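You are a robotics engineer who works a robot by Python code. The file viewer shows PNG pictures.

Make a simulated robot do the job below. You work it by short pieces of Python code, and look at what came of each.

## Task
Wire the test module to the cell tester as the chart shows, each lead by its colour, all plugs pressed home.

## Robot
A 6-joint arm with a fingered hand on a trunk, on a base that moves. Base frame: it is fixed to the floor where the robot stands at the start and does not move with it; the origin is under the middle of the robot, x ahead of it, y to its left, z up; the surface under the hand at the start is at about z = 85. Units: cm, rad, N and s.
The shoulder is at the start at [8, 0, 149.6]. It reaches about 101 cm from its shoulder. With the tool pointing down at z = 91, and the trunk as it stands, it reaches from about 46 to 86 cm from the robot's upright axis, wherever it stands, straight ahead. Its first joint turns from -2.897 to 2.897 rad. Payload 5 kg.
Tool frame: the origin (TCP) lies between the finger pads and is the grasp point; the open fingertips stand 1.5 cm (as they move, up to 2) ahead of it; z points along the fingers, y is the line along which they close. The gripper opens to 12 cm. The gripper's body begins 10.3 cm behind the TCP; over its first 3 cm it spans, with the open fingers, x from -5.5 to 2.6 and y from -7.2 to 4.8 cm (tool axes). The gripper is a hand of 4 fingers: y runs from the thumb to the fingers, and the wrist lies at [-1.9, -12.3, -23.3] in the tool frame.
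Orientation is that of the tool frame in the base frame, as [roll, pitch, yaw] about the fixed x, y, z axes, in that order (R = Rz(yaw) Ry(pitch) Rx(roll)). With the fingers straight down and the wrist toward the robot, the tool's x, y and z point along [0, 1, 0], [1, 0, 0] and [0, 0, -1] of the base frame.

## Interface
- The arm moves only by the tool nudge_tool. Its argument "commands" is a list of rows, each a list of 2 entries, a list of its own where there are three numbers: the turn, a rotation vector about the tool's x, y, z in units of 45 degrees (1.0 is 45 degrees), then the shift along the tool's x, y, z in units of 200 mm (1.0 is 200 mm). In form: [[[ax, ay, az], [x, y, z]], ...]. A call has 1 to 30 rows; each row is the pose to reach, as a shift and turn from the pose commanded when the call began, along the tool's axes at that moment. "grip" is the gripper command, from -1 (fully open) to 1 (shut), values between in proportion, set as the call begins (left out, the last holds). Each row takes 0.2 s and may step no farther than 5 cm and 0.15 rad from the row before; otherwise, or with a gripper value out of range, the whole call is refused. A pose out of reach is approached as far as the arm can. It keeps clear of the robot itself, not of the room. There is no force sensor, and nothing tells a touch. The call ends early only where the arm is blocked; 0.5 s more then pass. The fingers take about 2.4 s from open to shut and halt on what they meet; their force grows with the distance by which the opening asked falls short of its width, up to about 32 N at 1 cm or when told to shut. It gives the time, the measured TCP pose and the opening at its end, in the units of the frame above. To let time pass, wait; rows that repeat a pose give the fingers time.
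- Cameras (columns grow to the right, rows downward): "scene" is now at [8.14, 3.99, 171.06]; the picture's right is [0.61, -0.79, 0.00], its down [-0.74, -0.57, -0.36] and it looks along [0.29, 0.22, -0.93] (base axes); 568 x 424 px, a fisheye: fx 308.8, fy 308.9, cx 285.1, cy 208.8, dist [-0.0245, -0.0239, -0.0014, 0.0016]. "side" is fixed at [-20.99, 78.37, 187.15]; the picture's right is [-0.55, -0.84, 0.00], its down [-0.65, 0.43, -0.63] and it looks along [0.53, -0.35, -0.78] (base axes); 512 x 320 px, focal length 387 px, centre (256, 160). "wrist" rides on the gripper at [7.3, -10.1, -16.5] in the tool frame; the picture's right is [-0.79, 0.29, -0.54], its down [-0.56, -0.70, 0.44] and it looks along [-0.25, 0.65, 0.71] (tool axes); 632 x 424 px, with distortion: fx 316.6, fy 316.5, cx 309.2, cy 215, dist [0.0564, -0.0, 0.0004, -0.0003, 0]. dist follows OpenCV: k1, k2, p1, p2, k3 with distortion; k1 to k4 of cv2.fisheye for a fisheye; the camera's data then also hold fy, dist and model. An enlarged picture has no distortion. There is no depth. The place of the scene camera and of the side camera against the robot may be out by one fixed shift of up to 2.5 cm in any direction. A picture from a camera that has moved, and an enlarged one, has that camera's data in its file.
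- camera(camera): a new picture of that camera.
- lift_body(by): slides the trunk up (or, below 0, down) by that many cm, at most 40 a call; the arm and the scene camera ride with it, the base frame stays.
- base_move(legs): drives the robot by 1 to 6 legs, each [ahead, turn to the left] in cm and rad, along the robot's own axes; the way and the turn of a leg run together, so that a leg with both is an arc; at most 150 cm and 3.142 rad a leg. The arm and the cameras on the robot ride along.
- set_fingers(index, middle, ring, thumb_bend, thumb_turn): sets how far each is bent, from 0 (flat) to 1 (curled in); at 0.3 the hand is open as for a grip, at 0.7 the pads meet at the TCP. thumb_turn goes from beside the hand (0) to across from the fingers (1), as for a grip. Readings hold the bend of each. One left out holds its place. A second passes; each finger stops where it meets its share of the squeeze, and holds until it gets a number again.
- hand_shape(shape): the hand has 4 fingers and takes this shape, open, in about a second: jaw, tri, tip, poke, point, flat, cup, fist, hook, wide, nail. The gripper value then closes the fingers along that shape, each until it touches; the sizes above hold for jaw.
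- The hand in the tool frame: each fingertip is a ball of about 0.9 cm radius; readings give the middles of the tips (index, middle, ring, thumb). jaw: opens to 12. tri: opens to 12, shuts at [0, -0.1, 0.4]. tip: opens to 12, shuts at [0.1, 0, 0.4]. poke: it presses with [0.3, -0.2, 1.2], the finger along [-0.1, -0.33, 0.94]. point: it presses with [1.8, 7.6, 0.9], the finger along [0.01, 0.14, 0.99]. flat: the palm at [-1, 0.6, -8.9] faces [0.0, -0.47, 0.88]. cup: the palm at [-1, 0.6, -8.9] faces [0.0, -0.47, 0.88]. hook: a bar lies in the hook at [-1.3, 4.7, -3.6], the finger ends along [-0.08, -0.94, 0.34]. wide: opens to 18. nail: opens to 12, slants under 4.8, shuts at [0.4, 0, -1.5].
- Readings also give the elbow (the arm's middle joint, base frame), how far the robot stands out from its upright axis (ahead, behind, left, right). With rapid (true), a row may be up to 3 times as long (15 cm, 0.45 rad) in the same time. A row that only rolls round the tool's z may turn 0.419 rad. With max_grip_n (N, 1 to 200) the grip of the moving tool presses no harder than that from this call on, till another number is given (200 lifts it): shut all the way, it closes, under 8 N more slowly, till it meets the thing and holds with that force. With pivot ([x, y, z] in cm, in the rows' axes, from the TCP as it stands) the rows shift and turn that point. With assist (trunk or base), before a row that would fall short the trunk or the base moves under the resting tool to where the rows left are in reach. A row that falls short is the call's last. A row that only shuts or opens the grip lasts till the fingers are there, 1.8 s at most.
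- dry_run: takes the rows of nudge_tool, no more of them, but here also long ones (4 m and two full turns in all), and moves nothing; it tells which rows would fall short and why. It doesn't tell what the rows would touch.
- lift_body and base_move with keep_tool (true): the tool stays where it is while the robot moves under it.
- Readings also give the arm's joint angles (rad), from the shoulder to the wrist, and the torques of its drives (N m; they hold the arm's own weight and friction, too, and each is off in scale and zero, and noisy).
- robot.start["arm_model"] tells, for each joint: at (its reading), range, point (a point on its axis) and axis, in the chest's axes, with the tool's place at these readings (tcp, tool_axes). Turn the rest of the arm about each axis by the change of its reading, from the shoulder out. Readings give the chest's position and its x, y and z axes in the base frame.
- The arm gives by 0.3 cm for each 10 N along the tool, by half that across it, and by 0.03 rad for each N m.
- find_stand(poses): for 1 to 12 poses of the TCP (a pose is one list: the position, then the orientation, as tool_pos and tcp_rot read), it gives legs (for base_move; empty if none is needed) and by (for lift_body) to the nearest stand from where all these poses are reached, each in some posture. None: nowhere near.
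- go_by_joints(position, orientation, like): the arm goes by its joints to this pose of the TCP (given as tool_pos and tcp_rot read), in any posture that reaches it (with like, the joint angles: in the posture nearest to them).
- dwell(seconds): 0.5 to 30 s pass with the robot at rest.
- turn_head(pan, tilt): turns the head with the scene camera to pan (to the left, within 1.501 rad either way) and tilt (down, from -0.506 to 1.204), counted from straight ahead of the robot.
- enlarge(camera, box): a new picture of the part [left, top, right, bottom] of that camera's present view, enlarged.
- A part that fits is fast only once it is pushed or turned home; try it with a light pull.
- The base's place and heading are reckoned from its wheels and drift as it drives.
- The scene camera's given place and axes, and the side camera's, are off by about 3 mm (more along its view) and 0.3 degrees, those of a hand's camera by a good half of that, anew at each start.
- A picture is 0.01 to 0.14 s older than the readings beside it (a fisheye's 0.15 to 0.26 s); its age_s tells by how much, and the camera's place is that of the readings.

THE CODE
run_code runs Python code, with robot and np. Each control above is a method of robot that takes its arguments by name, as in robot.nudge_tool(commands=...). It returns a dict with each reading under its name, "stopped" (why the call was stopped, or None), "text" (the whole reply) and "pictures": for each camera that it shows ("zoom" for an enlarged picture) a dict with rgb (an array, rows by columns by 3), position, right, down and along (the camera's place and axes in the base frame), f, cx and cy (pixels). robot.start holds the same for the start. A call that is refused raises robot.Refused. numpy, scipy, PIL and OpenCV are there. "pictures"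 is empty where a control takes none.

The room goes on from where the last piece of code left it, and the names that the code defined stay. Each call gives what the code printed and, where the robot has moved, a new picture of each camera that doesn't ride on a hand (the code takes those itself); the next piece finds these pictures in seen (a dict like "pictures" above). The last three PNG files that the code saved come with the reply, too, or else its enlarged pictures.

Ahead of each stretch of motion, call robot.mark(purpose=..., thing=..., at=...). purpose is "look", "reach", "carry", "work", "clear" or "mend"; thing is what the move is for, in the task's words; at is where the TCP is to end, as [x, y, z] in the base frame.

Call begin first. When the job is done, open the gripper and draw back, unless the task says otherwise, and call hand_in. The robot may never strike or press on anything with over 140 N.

Request:
begin()

```text
The code runs in /workdir/runs/start0.
t: 0.0
tool_pos: [67.94, 22.01, 118.35]
tcp_rot: [-3.141, -0.001, 1.57]
finger_gap: 11.94
shape: jaw
bend: [0.3, 0.3, 0.3, 0.3, 0.97]
fingertips: [[0.83, 6.76, 0.42], [-1.44, 6.89, 0.45], [-3.6, 6.84, -0.03], [-0.05, -6.95, 0.19]]
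joint angles: [-0.398, 0.611, 0.0, 1.815, -0.243, -1.812, 0.265]
joint torques: [-0.57, 24.2, -0.14, 6.26, 0.01, 1.81, 0.4]
elbow: [32.45, 10.37, 118.47]
trunk travel left (down, up): [-77.5, 6.5]
robot x, y, heading: [-0.06, 0.14, -0.003]
stands out: [77.2, 29.6, 33.8, 33.8]
chest position: [0.04, 0.22, 149.51]
chest axes: [[1.0, 0.0, -0.0001], [0.0, 1.0, -0.0001], [0.0001, 0.0001, 1.0]]
head pan, tilt: [0.66, 1.201]
at 0 s; pictures: scene, side
```

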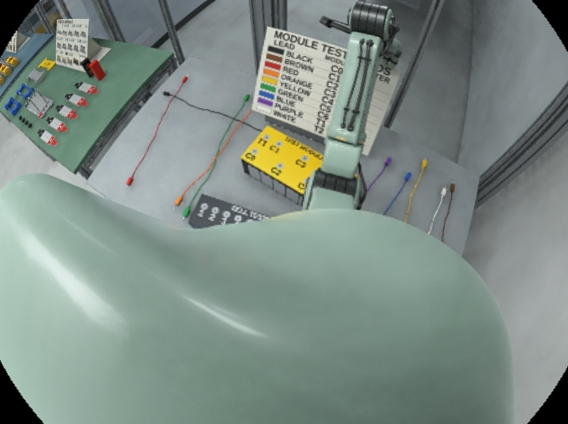

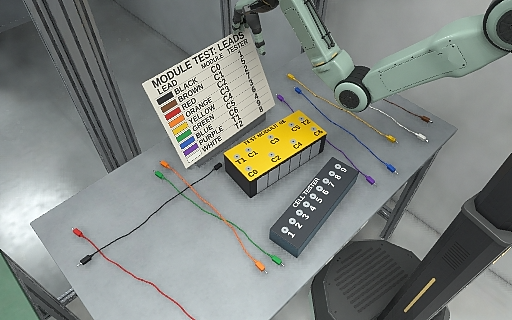

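```python
import json
print(robot.start.keys())
for k,v in robot.start.items():
    if k not in ('pictures',): print(k, v)
for k,v in robot.start['pictures'].items():
    print(k, {a:b for a,b in v.items() if a!='rgb'})
robot.enlarge(camera='side', box=[130,25,300,175])
robot.enlarge(camera='side', box=[210,100,380,270])
robot.enlarge(camera='side', box=[270,60,450,200])
```

```text
dict_keys(['stopped', 'text', 't', 'tool_pos', 'tcp_rot', 'finger_gap', 'shape', 'bend', 'fingertips', 'joint angles', 'joint torques', 'elbow', 'trunk travel left (down, up)', 'robot x, y, heading', 'stands out', 'chest position', 'chest axes', 'head pan, tilt', 'pictures', 'arm_model'])
stopped None
text t: 0.0
tool_pos: [67.94, 22.01, 118.35]
tcp_rot: [-3.141, -0.001, 1.57]
finger_gap: 11.94
shape: jaw
bend: [0.3, 0.3, 0.3, 0.3, 0.97]
fingertips: [[0.83, 6.76, 0.42], [-1.44, 6.89, 0.45], [-3.6, 6.84, -0.03], [-0.05, -6.95, 0.19]]
joint angles: [-0.398, 0.611, 0.0, 1.815, -0.243, -1.812, 0.265]
joint torques: [-0.57, 24.2, -0.14, 6.26, 0.01, 1.81, 0.4]
elbow: [32.45, 10.37, 118.47]
trunk travel left (down, up): [-77.5, 6.5]
robot x, y, heading: [-0.06, 0.14, -0.003]
stands out: [77.2, 29.6, 33.8, 33.8]
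chest position: [0.04, 0.22, 149.51]
chest axes: [[1.0, 0.0, -0.0001], [0.0, 1.0, -0.0001], [0.0001, 0.0001, 1.0]]
head pan, tilt: [0.66, 1.201]
t 0.0
tool_pos [67.94, 22.01, 118.35]
tcp_rot [-3.141, -0.001, 1.57]
finger_gap 11.94
shape jaw
bend [0.3, 0.3, 0.3, 0.3, 0.97]
fingertips [[0.83, 6.76, 0.42], [-1.44, 6.89, 0.45], [-3.6, 6.84, -0.03], [-0.05, -6.95, 0.19]]
joint angles [-0.398, 0.611, 0.0, 1.815, -0.243, -1.812, 0.265]
joint torques [-0.57, 24.2, -0.14, 6.26, 0.01, 1.81, 0.4]
elbow [32.45, 10.37, 118.47]
trunk travel left (down, up) [-77.5, 6.5]
robot x, y, heading [-0.06, 0.14, -0.003]
stands out [77.2, 29.6, 33.8, 33.8]
chest position [0.04, 0.22, 149.51]
chest axes [[1.0, 0.0, -0.0001], [0.0, 1.0, -0.0001], [0.0001, 0.0001, 1.0]]
head pan, tilt [0.66, 1.201]
arm_model {'at': [-0.39794, 0.61104, 0.0, 1.81479, -0.24225, -1.81165, 0.26512], 'range': [[-2.86234, 2.86234], [-1.15192, 2.16421], [0.0, 0.0], [0.03491, 2.56563], [-2.86234, 2.86234], [-2.00713, 2.00713], [-3.00197, 3.00197]], 'point': [[7.98, -0.01, 10.51], [7.98, -0.01, 0.01], [14.45, 2.7, -10.0], [32.44, 10.27, -31.11], [41.71, 14.17, -25.45], [55.69, 20.04, -8.0], [59.91, 20.04, -13.59]], 'axis': [[0.0001, 0.0001, -1.0], [0.3875, -0.9219, 0.0], [0.0, 0.0, 0.0], [0.3875, -0.9219, 0.0], [0.6048, 0.2542, 0.7547], [0.2093, -0.9651, 0.1574], [0.6018, 0.0003, -0.7986]], 'slides': [False, False, False, False, False, False, False], 'tcp': [67.99, 21.99, -31.3], 'tool_axes': [[0.0, 1.0, 0.0003], [1.0, 0.0, 0.0], [0.0, 0.0003, -1.0]]}
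scene {'position': array([  8.14,   3.99, 171.06]), 'right': array([ 0.6134, -0.7898,  0.    ]), 'down': array([-0.7365, -0.572 , -0.3612]), 'along': array([ 0.2853,  0.2216, -0.9325]), 'f': 308.8, 'cx': 285.1, 'cy': 208.8, 'fy': 308.9, 'dist': array([-0.0245, -0.0239, -0.0014,  0.0016]), 'model': 'fisheye', 'age_s': 0.191}
wrist {'position': array([ 57.67,  29.16, 134.69]), 'right': array([ 0.2885, -0.7903,  0.5405]), 'down': array([-0.7014, -0.5587, -0.4426]), 'along': array([ 0.6518, -0.2514, -0.7155]), 'f': 316.6, 'cx': 309.2, 'cy': 215.0, 'fy': 316.5, 'dist': array([ 0.0564, -0.    ,  0.0004, -0.0003,  0.    ]), 'model': 'radial', 'age_s': 0.021}
side {'position': array([-20.99,  78.37, 187.15]), 'right': array([-0.55  , -0.8352,  0.    ]), 'down': array([-0.6479,  0.4267, -0.631 ]), 'along': array([ 0.527 , -0.3471, -0.7758]), 'f': 387.3, 'cx': 256.0, 'cy': 160.0, 'age_s': 0.06}
at 0 s; pictures: 002_zoom.png, 003_zoom.png, 004_zoom.png
```

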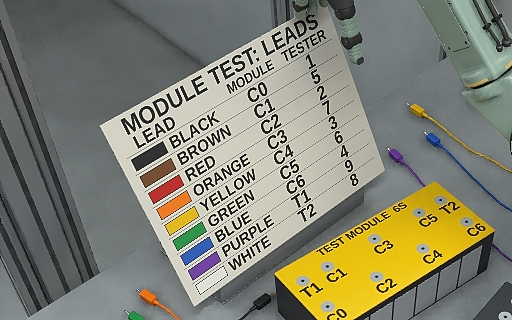

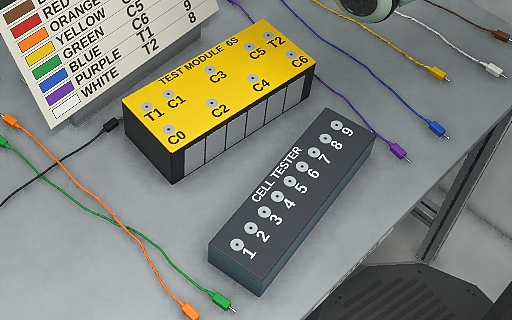

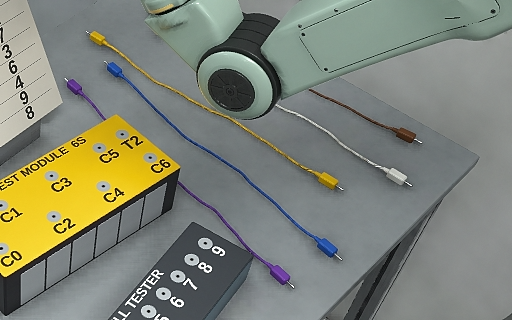

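```python
from PIL import Image
import cv2
def save(p,name,scale=1):
    im=Image.fromarray(np.asarray(p['rgb']).astype(np.uint8))
    if scale!=1: im=im.resize((int(im.width*scale),int(im.height*scale)),Image.LANCZOS)
    im.save(name)
r=robot.enlarge(camera='side', box=[150,40,290,170]); save(r['pictures']['zoom'],'a.png',2)
print({a:b for a,b in r['pictures']['zoom'].items() if a!='rgb'}, r['pictures']['zoom']['rgb'].shape)
r=robot.camera(camera='wrist'); save(r['pictures']['wrist'],'b.png',2)
r=robot.enlarge(camera='scene', box=[110,10,480,260]); save(r['pictures']['zoom'],'c.png',2)
print({a:b for a,b in r['pictures']['zoom'].items() if a!='rgb'}, r['pictures']['zoom']['rgb'].shape)
```

```text
{'position': array([-20.99,  78.37, 187.15]), 'right': array([-0.55  , -0.8352,  0.    ]), 'down': array([-0.6479,  0.4267, -0.631 ]), 'along': array([ 0.527 , -0.3471, -0.7758]), 'f': 953.5, 'cx': 344.6, 'cy': 295.4, 'age_s': 0.06} (320, 512, 3)
{'position': array([  8.14,   3.99, 171.06]), 'right': array([ 0.6134, -0.7898,  0.    ]), 'down': array([-0.7365, -0.572 , -0.3612]), 'along': array([ 0.2853,  0.2216, -0.9325]), 'f': 320.9, 'cx': 260.7, 'cy': 408.5, 'age_s': 0.191} (568, 568, 3)
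at 0 s; pictures: a.png, b.png, c.png
```

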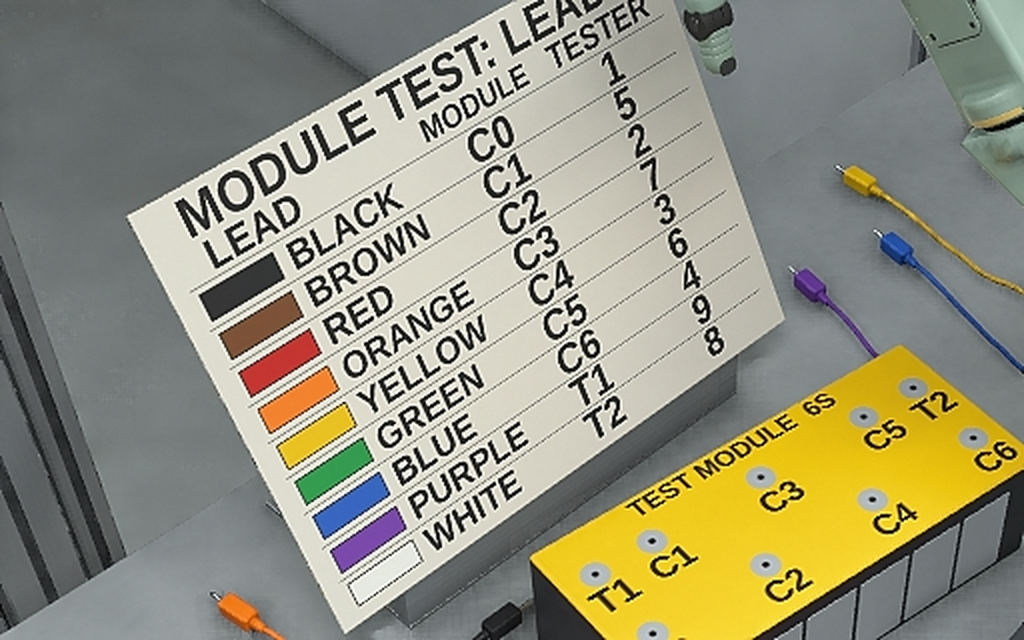

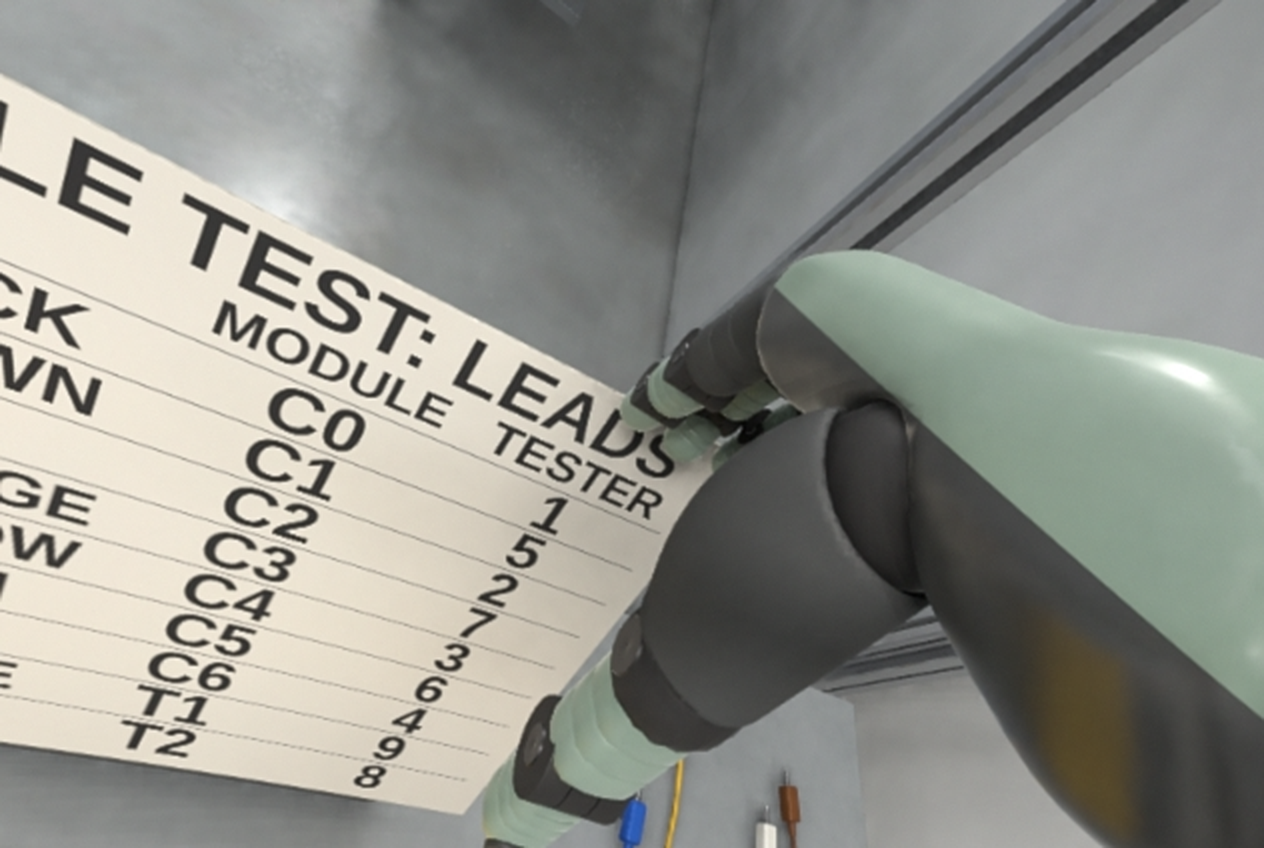

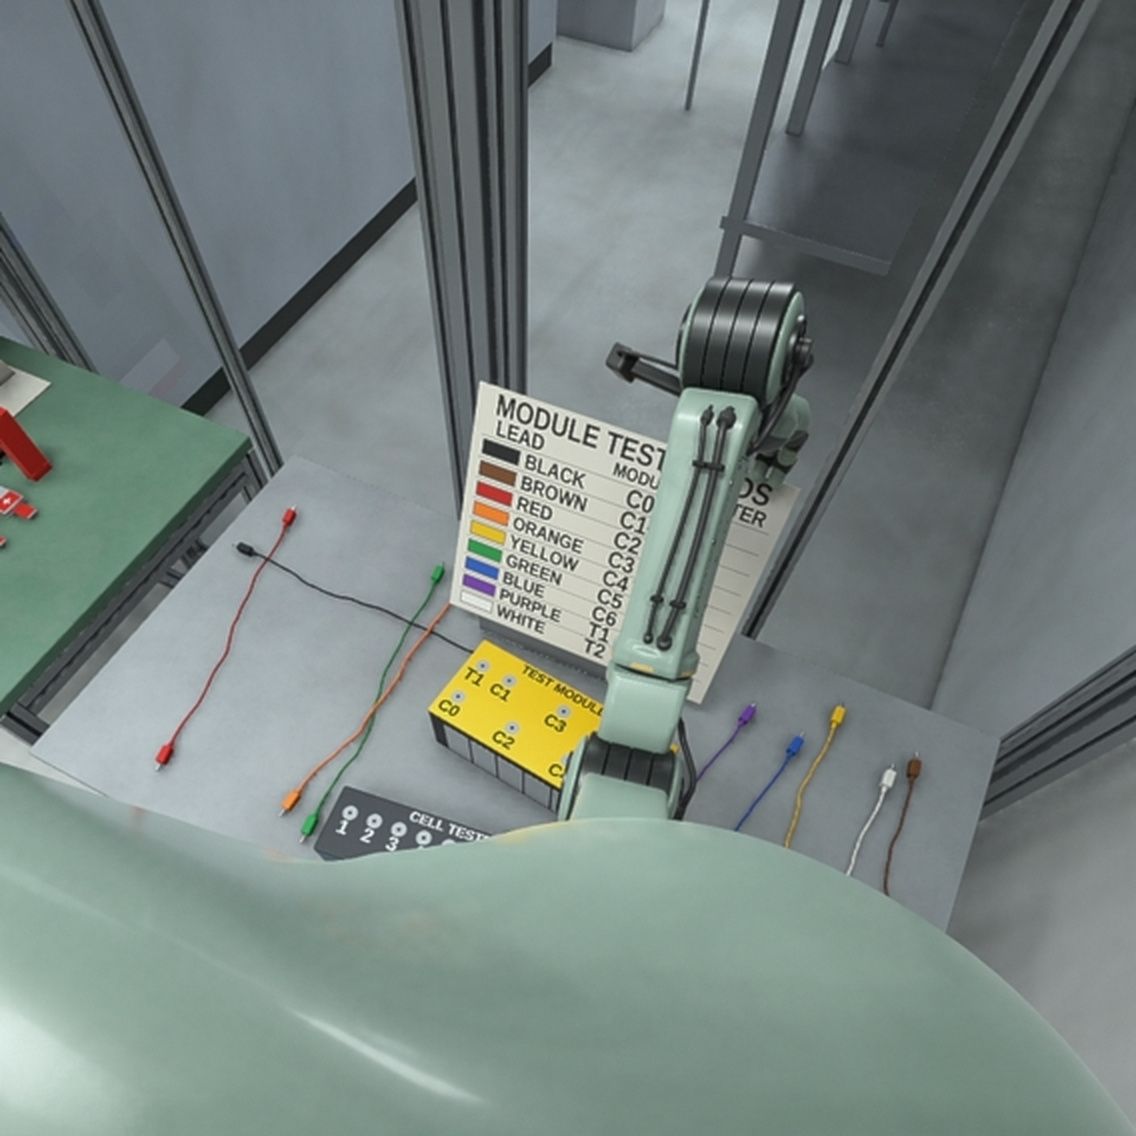

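```python
from scipy.spatial.transform import Rotation as Rot
def zoom(cam,box,name=None,scale=2):
    r=robot.enlarge(camera=cam, box=[int(round(b)) for b in box]); p=r['pictures']['zoom']
    if name: save(p,name,scale)
    return p
def ray(p,u,v):
    d=p['along']+p['right']*(u-p['cx'])/p['f']+p['down']*(v-p['cy'])/p.get('fy',p['f'])
    return d/np.linalg.norm(d)
def hit(p,u,v,z):
    d=ray(p,u,v); t=(z-p['position'][2])/d[2]; return p['position']+t*d
def proj(p,X):
    d=np.asarray(X,float)-p['position']; z=d@p['along']
    return np.stack([p['cx']+p['f']*(d@p['right'])/z, p['cy']+p.get('fy',p['f'])*(d@p['down'])/z],-1)
z1=zoom('side',[215,105,335,200],'a.png')
z2=zoom('side',[260,150,370,265],'b.png')
z3=zoom('side',[225,235,310,288],'c.png')
for p in (z1,z2,z3): print(p['f'],p['cx'],p['cy'],p['rgb'].shape)
```

```text
1304.7 192.0 185.3 (320, 512, 3)
1077.8 91.8 27.8 (320, 512, 3)
2333.2 186.7 -451.4 (320, 512, 3)
at 0 s; pictures: a.png, b.png, c.png
```

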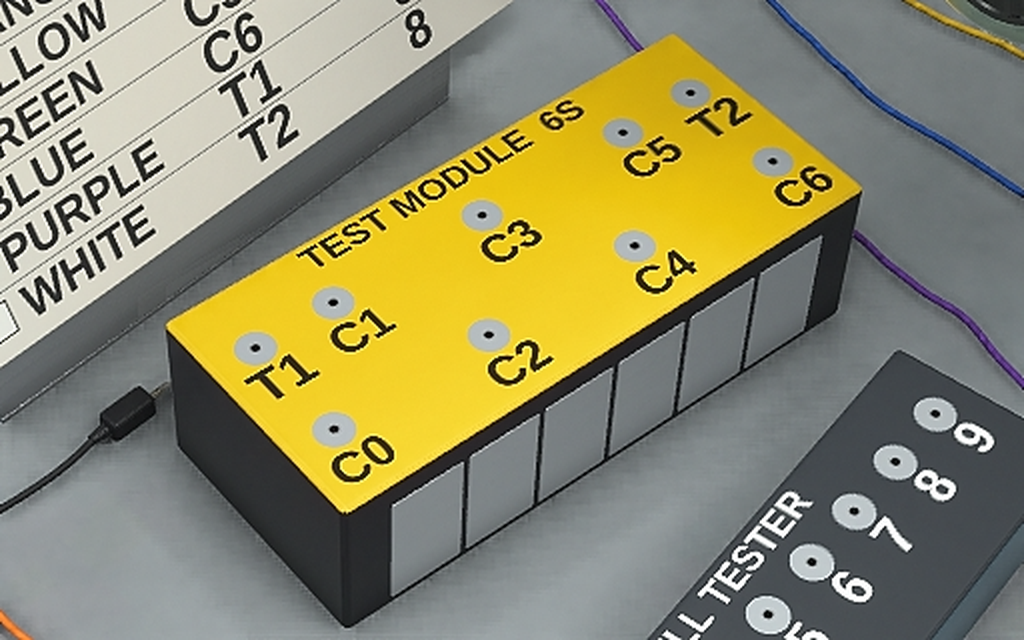

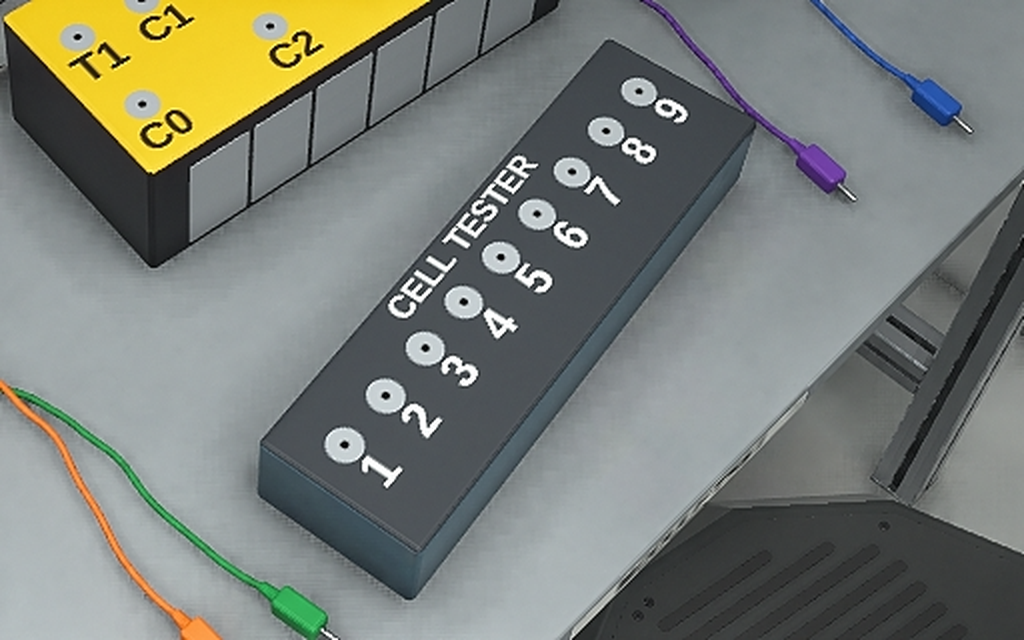

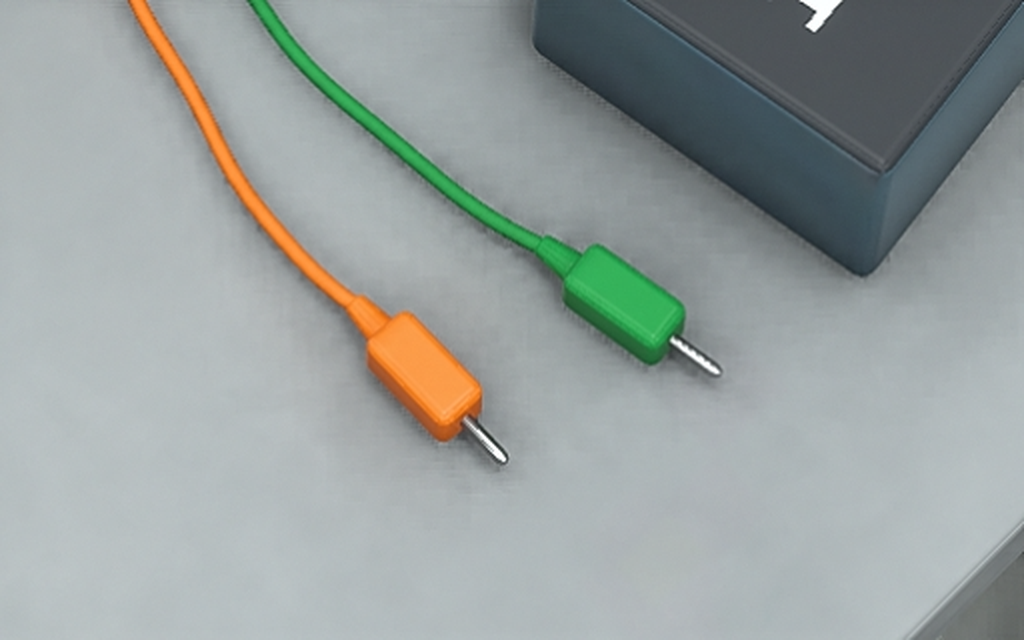

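```python
s1=zoom('scene',[230,115,330,215],'a.png')
s2=zoom('scene',[165,165,265,235],'b.png')
s3=zoom('scene',[365,140,475,240],'c.png')
for p in (s1,s2,s3): print(p['f'],p['cx'],p['cy'],p['rgb'].shape)
```

```text
1679.4 313.4 534.0 (568, 568, 3)
1623.7 673.7 333.5 (568, 568, 3)
1206.2 -320.3 373.3 (568, 568, 3)
at 0 s; pictures: a.png, b.png, c.png
```

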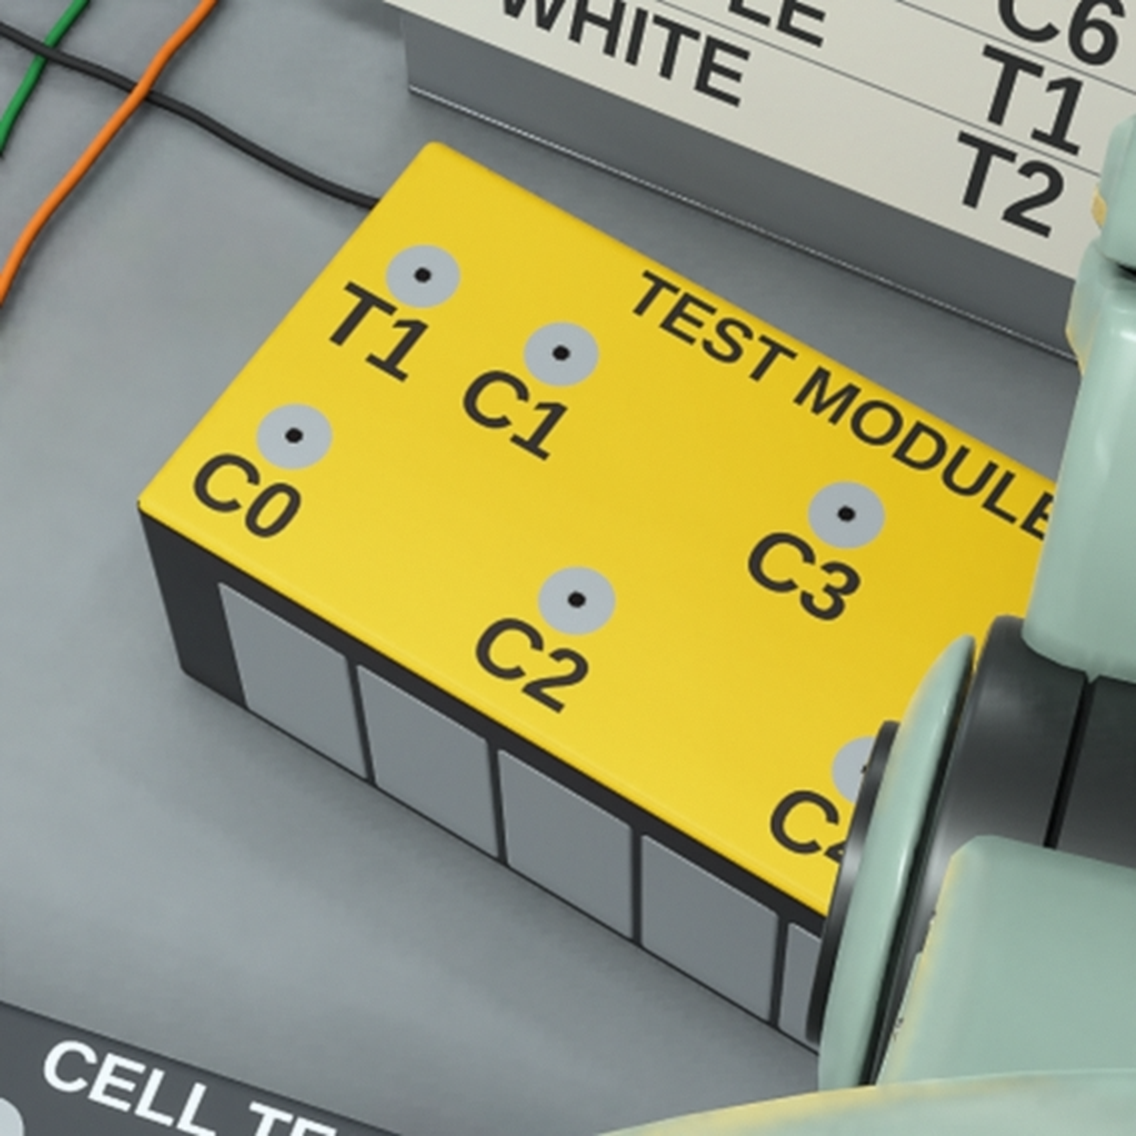

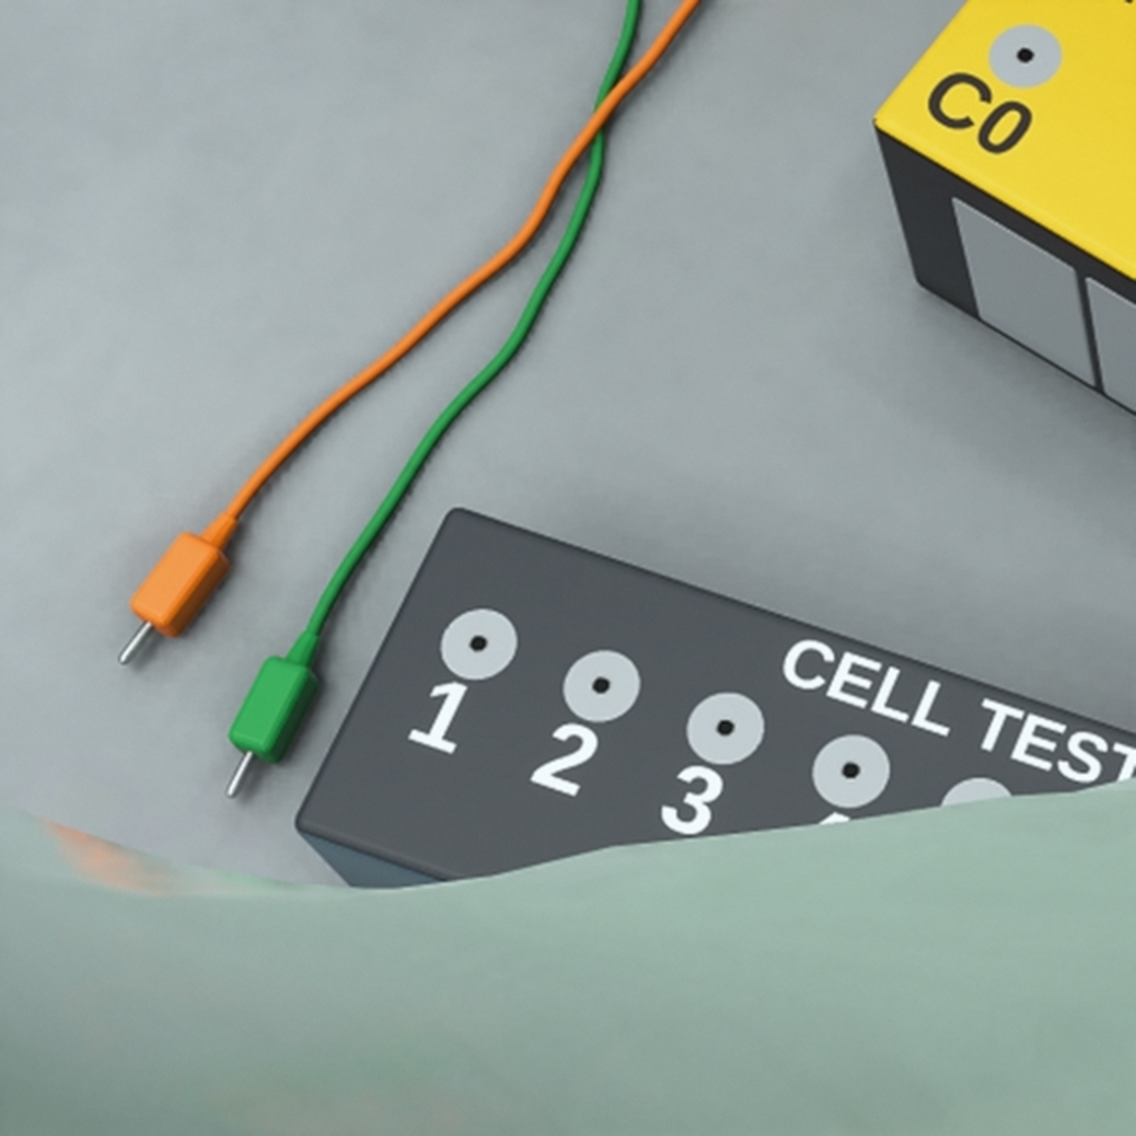

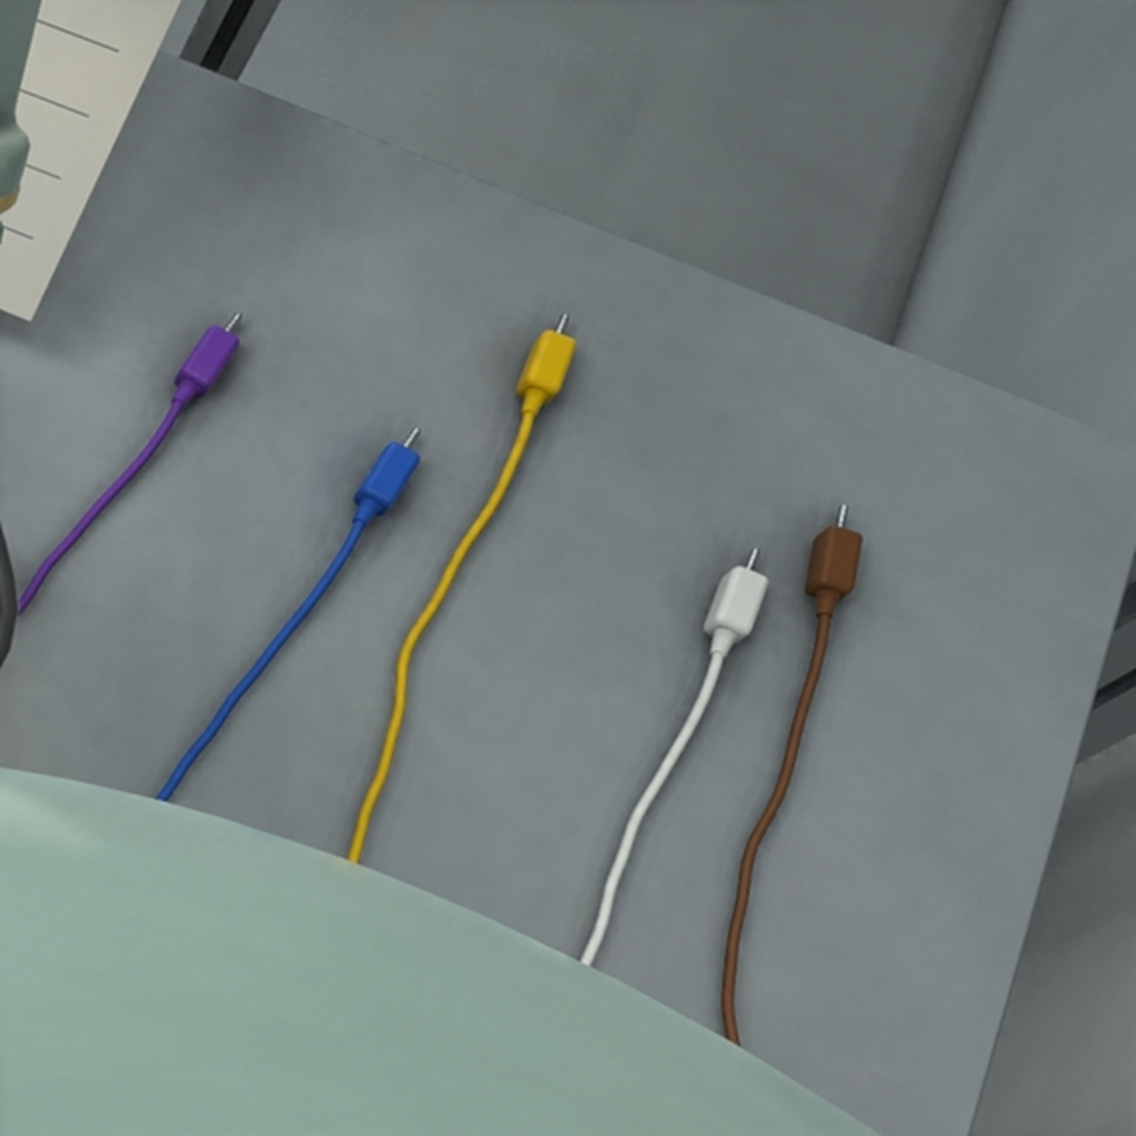

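```python
np.set_printoptions(precision=2,suppress=True,linewidth=160)
def tri(obs):
    A=np.zeros((3,3));b=np.zeros(3)
    for p,u,v in obs:
        d=ray(p,u,v);M=np.eye(3)-np.outer(d,d);A+=M;b+=M@p['position']
    X=np.linalg.solve(A,b)
    res=[np.linalg.norm(np.cross(X-p['position'],ray(p,u,v))) for p,u,v in obs]
    return X,np.array(res)
h=lambda u,v:((u+0.5)/2-0.5,(v+0.5)/2-0.5)
pairs={'T1':((z1,255,348),(s1,423,275)),'C1':((z1,333,303),(s1,561,353)),'C0':((z1,334,429),(s1,294,435)),'C2':((z1,488,335),(s1,577,600)),'C3':((z1,482,216),(s1,846,514)),
'1':((z2,344,445),(s2,479,643)),'2':((z2,385,395),(s2,601,685)),'3':((z2,425,348),(s2,726,728)),'4':((z2,464,302),(s2,851,771)),
'otip':((z3,505,461),(s2,122,661)),'gtip':((z3,719,373),(s2,230,795)),'obase':((z3,467,421),(s2,149,624)),'gbase':((z3,672,341),(s2,250,753)),
'oneck':((z3,354,302),(s2,230,517)),'gneck':((z3,541,245),(s2,311,634)),
'modcorner_top':((z1,345,512),(s1,139,500)),'modcorner_bot':((z1,347,628),(s1,184,672)),'modcorner2':((z1,166,324),(s1,433,141)),
'testc1':((z2,260,443),(s2,455,508)),'testc2':((z2,417,552),(s2,297,825))}
for k,v in pairs.items():
    print(k,*tri([(p,*h(u,w)) for p,u,w in v]))
```

```text
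T1 [46.69 40.91 93.9 ] [0.1 0.1]
C1 [47.02 36.41 93.91] [0.09 0.09]
C0 [40.66 40.42 93.93] [0.09 0.09]
C2 [41.39 31.43 93.9 ] [0.11 0.11]
C3 [47.72 27.4  93.93] [0.09 0.09]
1 [19.25 42.11 90.05] [0.07 0.07]
2 [20.37 38.68 90.14] [0.09 0.09]
3 [21.5  35.24 90.11] [0.08 0.08]
4 [22.6  31.81 90.15] [0.07 0.07]
otip [13.29 52.17 84.9 ] [0.04 0.04]
gtip [12.3  46.86 84.94] [0.05 0.05]
obase [14.55 52.37 84.92] [0.04 0.04]
gbase [13.53 47.31 84.94] [0.05 0.05]
oneck [18.39 52.93 84.92] [0.06 0.06]
gneck [17.18 48.49 84.94] [0.04 0.04]
modcorner_top [36.65 42.45 93.75] [0.05 0.05]
modcorner_bot [36.67 42.39 84.33] [0.14 0.14]
modcorner2 [50.36 43.55 93.7 ] [0.11 0.11]
testc1 [21.79 45.51 89.78] [0.08 0.08]
testc2 [12.6  42.48 89.77] [0.09 0.09]
at 0 s; pictures: none, as the robot has not moved
```

```python
def projfull(p,X):
    d=np.asarray(X,float)-p['position']; z=d@p['along']; x=(d@p['right'])/z; y=(d@p['down'])/z
    m=p.get('model')
    if m=='fisheye':
        r=np.hypot(x,y); th=np.arctan2(np.hypot(d@p['right'],d@p['down']),z); k=p['dist']
        thd=th*(1+k[0]*th**2+k[1]*th**4+k[2]*th**6+k[3]*th**8)
        rr=np.hypot(d@p['right'],d@p['down'])+1e-9
        x=(d@p['right'])/rr*thd;y=(d@p['down'])/rr*thd
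    elif m=='radial':
        k=p['dist']; r2=x*x+y*y; s=1+k[0]*r2+k[1]*r2**2+k[4]*r2**3
        x,y=x*s+2*k[2]*x*y+k[3]*(r2+2*x*x), y*s+k[2]*(r2+2*y*y)+2*k[3]*x*y
    return np.stack([p['cx']+p['f']*x,p['cy']+p.get('fy',p['f'])*y],-1)
def ortho(p,z,xr,yr,res=8,grid=10):
    xs=np.arange(xr[1],xr[0],-1/res); ys=np.arange(yr[1],yr[0],-1/res)
    X,Y=np.meshgrid(xs,ys,indexing='ij'); P=np.stack([X,Y,np.full_like(X,z)],-1)
    uv=projfull(p,P).astype(np.float32)
    im=cv2.remap(np.asarray(p['rgb']).astype(np.uint8),uv[...,0],uv[...,1],cv2.INTER_CUBIC)
    im=np.ascontiguousarray(im)
    if grid:
        for x in range(int(np.ceil(xr[0]/grid))*grid,int(xr[1])+1,grid):
            r=int((xr[1]-x)*res); cv2.line(im,(0,r),(im.shape[1],r),(0,255,255),1); cv2.putText(im,f'x{x}',(2,r-2),0,0.45,(255,0,255),1)
        for y in range(int(np.ceil(yr[0]/grid))*grid,int(yr[1])+1,grid):
            c=int((yr[1]-y)*res); cv2.line(im,(c,0),(c,im.shape[0]),(0,255,255),1); cv2.putText(im,f'y{y}',(c+2,12),0,0.45,(255,0,255),1)
    return im
side0=robot.start['pictures']['side']; scene0=robot.start['pictures']['scene']
Image.fromarray(ortho(side0,84.5,(-20,100),(-45,105))).save('a.png')
Image.fromarray(ortho(scene0,84.5,(-20,100),(-45,105))).save('b.png')
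```

```text
at 0 s; pictures: a.png, b.png
```

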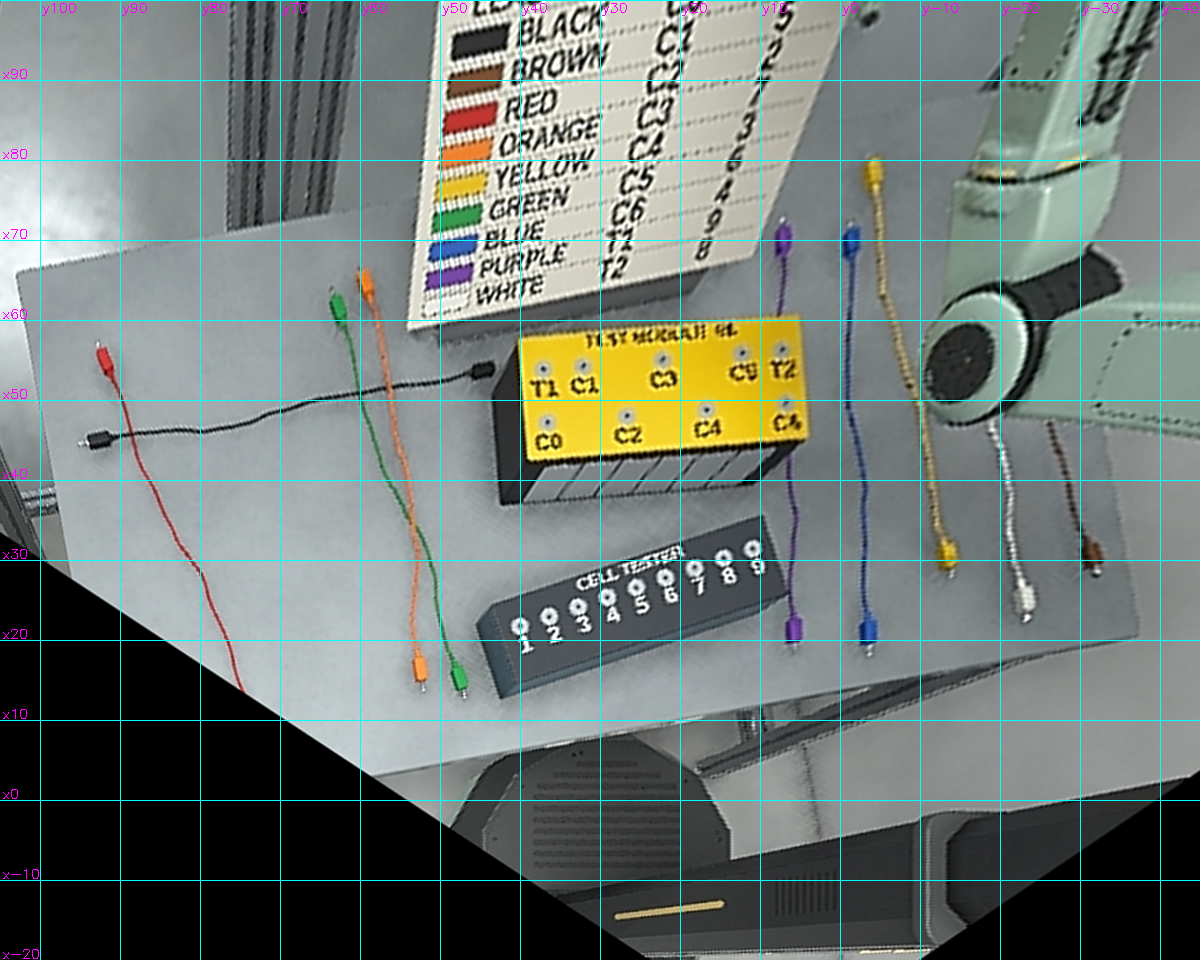

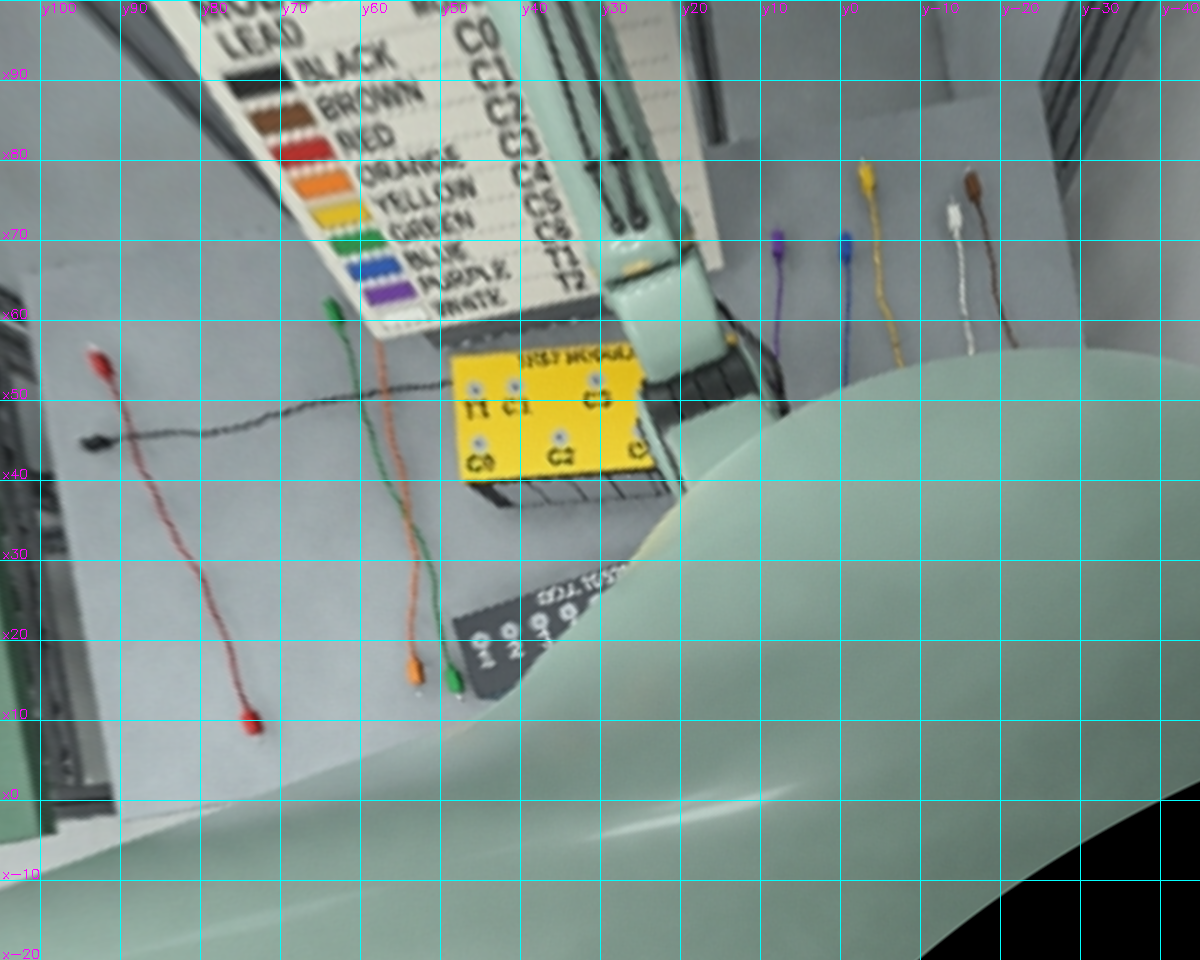

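```python
SOCK0={}
for k,(u,v) in {'T1':(255,348),'C1':(333,303),'C0':(334,429),'C2':(488,335),'C3':(482,216),'C4':(634,246),'C5':(623,132),'T2':(690,93),'C6':(773,161)}.items():
    SOCK0[k]=hit(z1,*h(u,v),93.92)
for k,(u,v) in {'1':(344,445),'2':(385,395),'3':(425,348),'4':(464,302),'5':(501,257),'6':(537,214),'7':(572,172),'8':(606,131),'9':(639,91)}.items():
    SOCK0[k]=hit(z2,*h(u,v),90.12)
for k,v in SOCK0.items(): print(k,v)
zc=zoom('side',[130,25,300,175]); sc=zoom('scene',[110,10,480,260])
print('chart TL',tri([(zc,99,124),(sc,*h(481,381))]))
print('chart BL',tri([(zc,193,307),(sc,*h(449,602))]))
print('chart BR',tri([(zc,385,170),(sc,*h(700,702))]))
for n,(u,v) in {'m1':(166,324),'m2':(673,33),'m3':(862,189),'m4':(345,512)}.items(): print(n,hit(z1,*h(u,v),93.8))
for n,(u,v) in {'t1':(260,443),'t2':(609,39),'t3':(756,120),'t4':(417,552)}.items(): print(n,hit(z2,*h(u,v),89.9))
p=zoom('side',[200,0,330,80],'a.png')
p=zoom('scene',[325,0,425,100],'b.png')
p=zoom('side',[260,120,512,320],'c.png')
```

```text
T1 [46.8  40.92 93.92]
C1 [47.12 36.41 93.92]
C0 [40.78 40.42 93.92]
C2 [41.5  31.44 93.92]
C3 [47.83 27.4  93.92]
C4 [42.22 22.42 93.92]
C5 [48.62 18.31 93.92]
T2 [48.96 13.85 93.92]
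C6 [42.96 13.33 93.92]
1 [19.29 42.15 90.12]
2 [20.47 38.69 90.12]
3 [21.57 35.26 90.12]
4 [22.69 31.8  90.12]
5 [23.86 28.37 90.12]
6 [24.99 24.95 90.12]
7 [26.13 21.52 90.12]
8 [27.28 18.07 90.12]
9 [28.44 14.62 90.12]
chart TL (array([ 69.25,  57.96, 115.15]), array([0.2, 0.2]))
chart BL (array([55.33, 55.25, 88.51]), array([0.08, 0.08]))
chart BR (array([63.75, 13.95, 89.  ]), array([0.01, 0.01]))
m1 [50.42 43.58 93.8 ]
m2 [53.   11.83 93.8 ]
m3 [39.17 10.8  93.8 ]
m4 [36.68 42.47 93.8 ]
t1 [21.82 45.56 89.9 ]
t2 [32.47 13.38 89.9 ]
t3 [23.3  10.31 89.9 ]
t4 [12.64 42.55 89.9 ]
at 0 s; pictures: a.png, b.png, c.png
```

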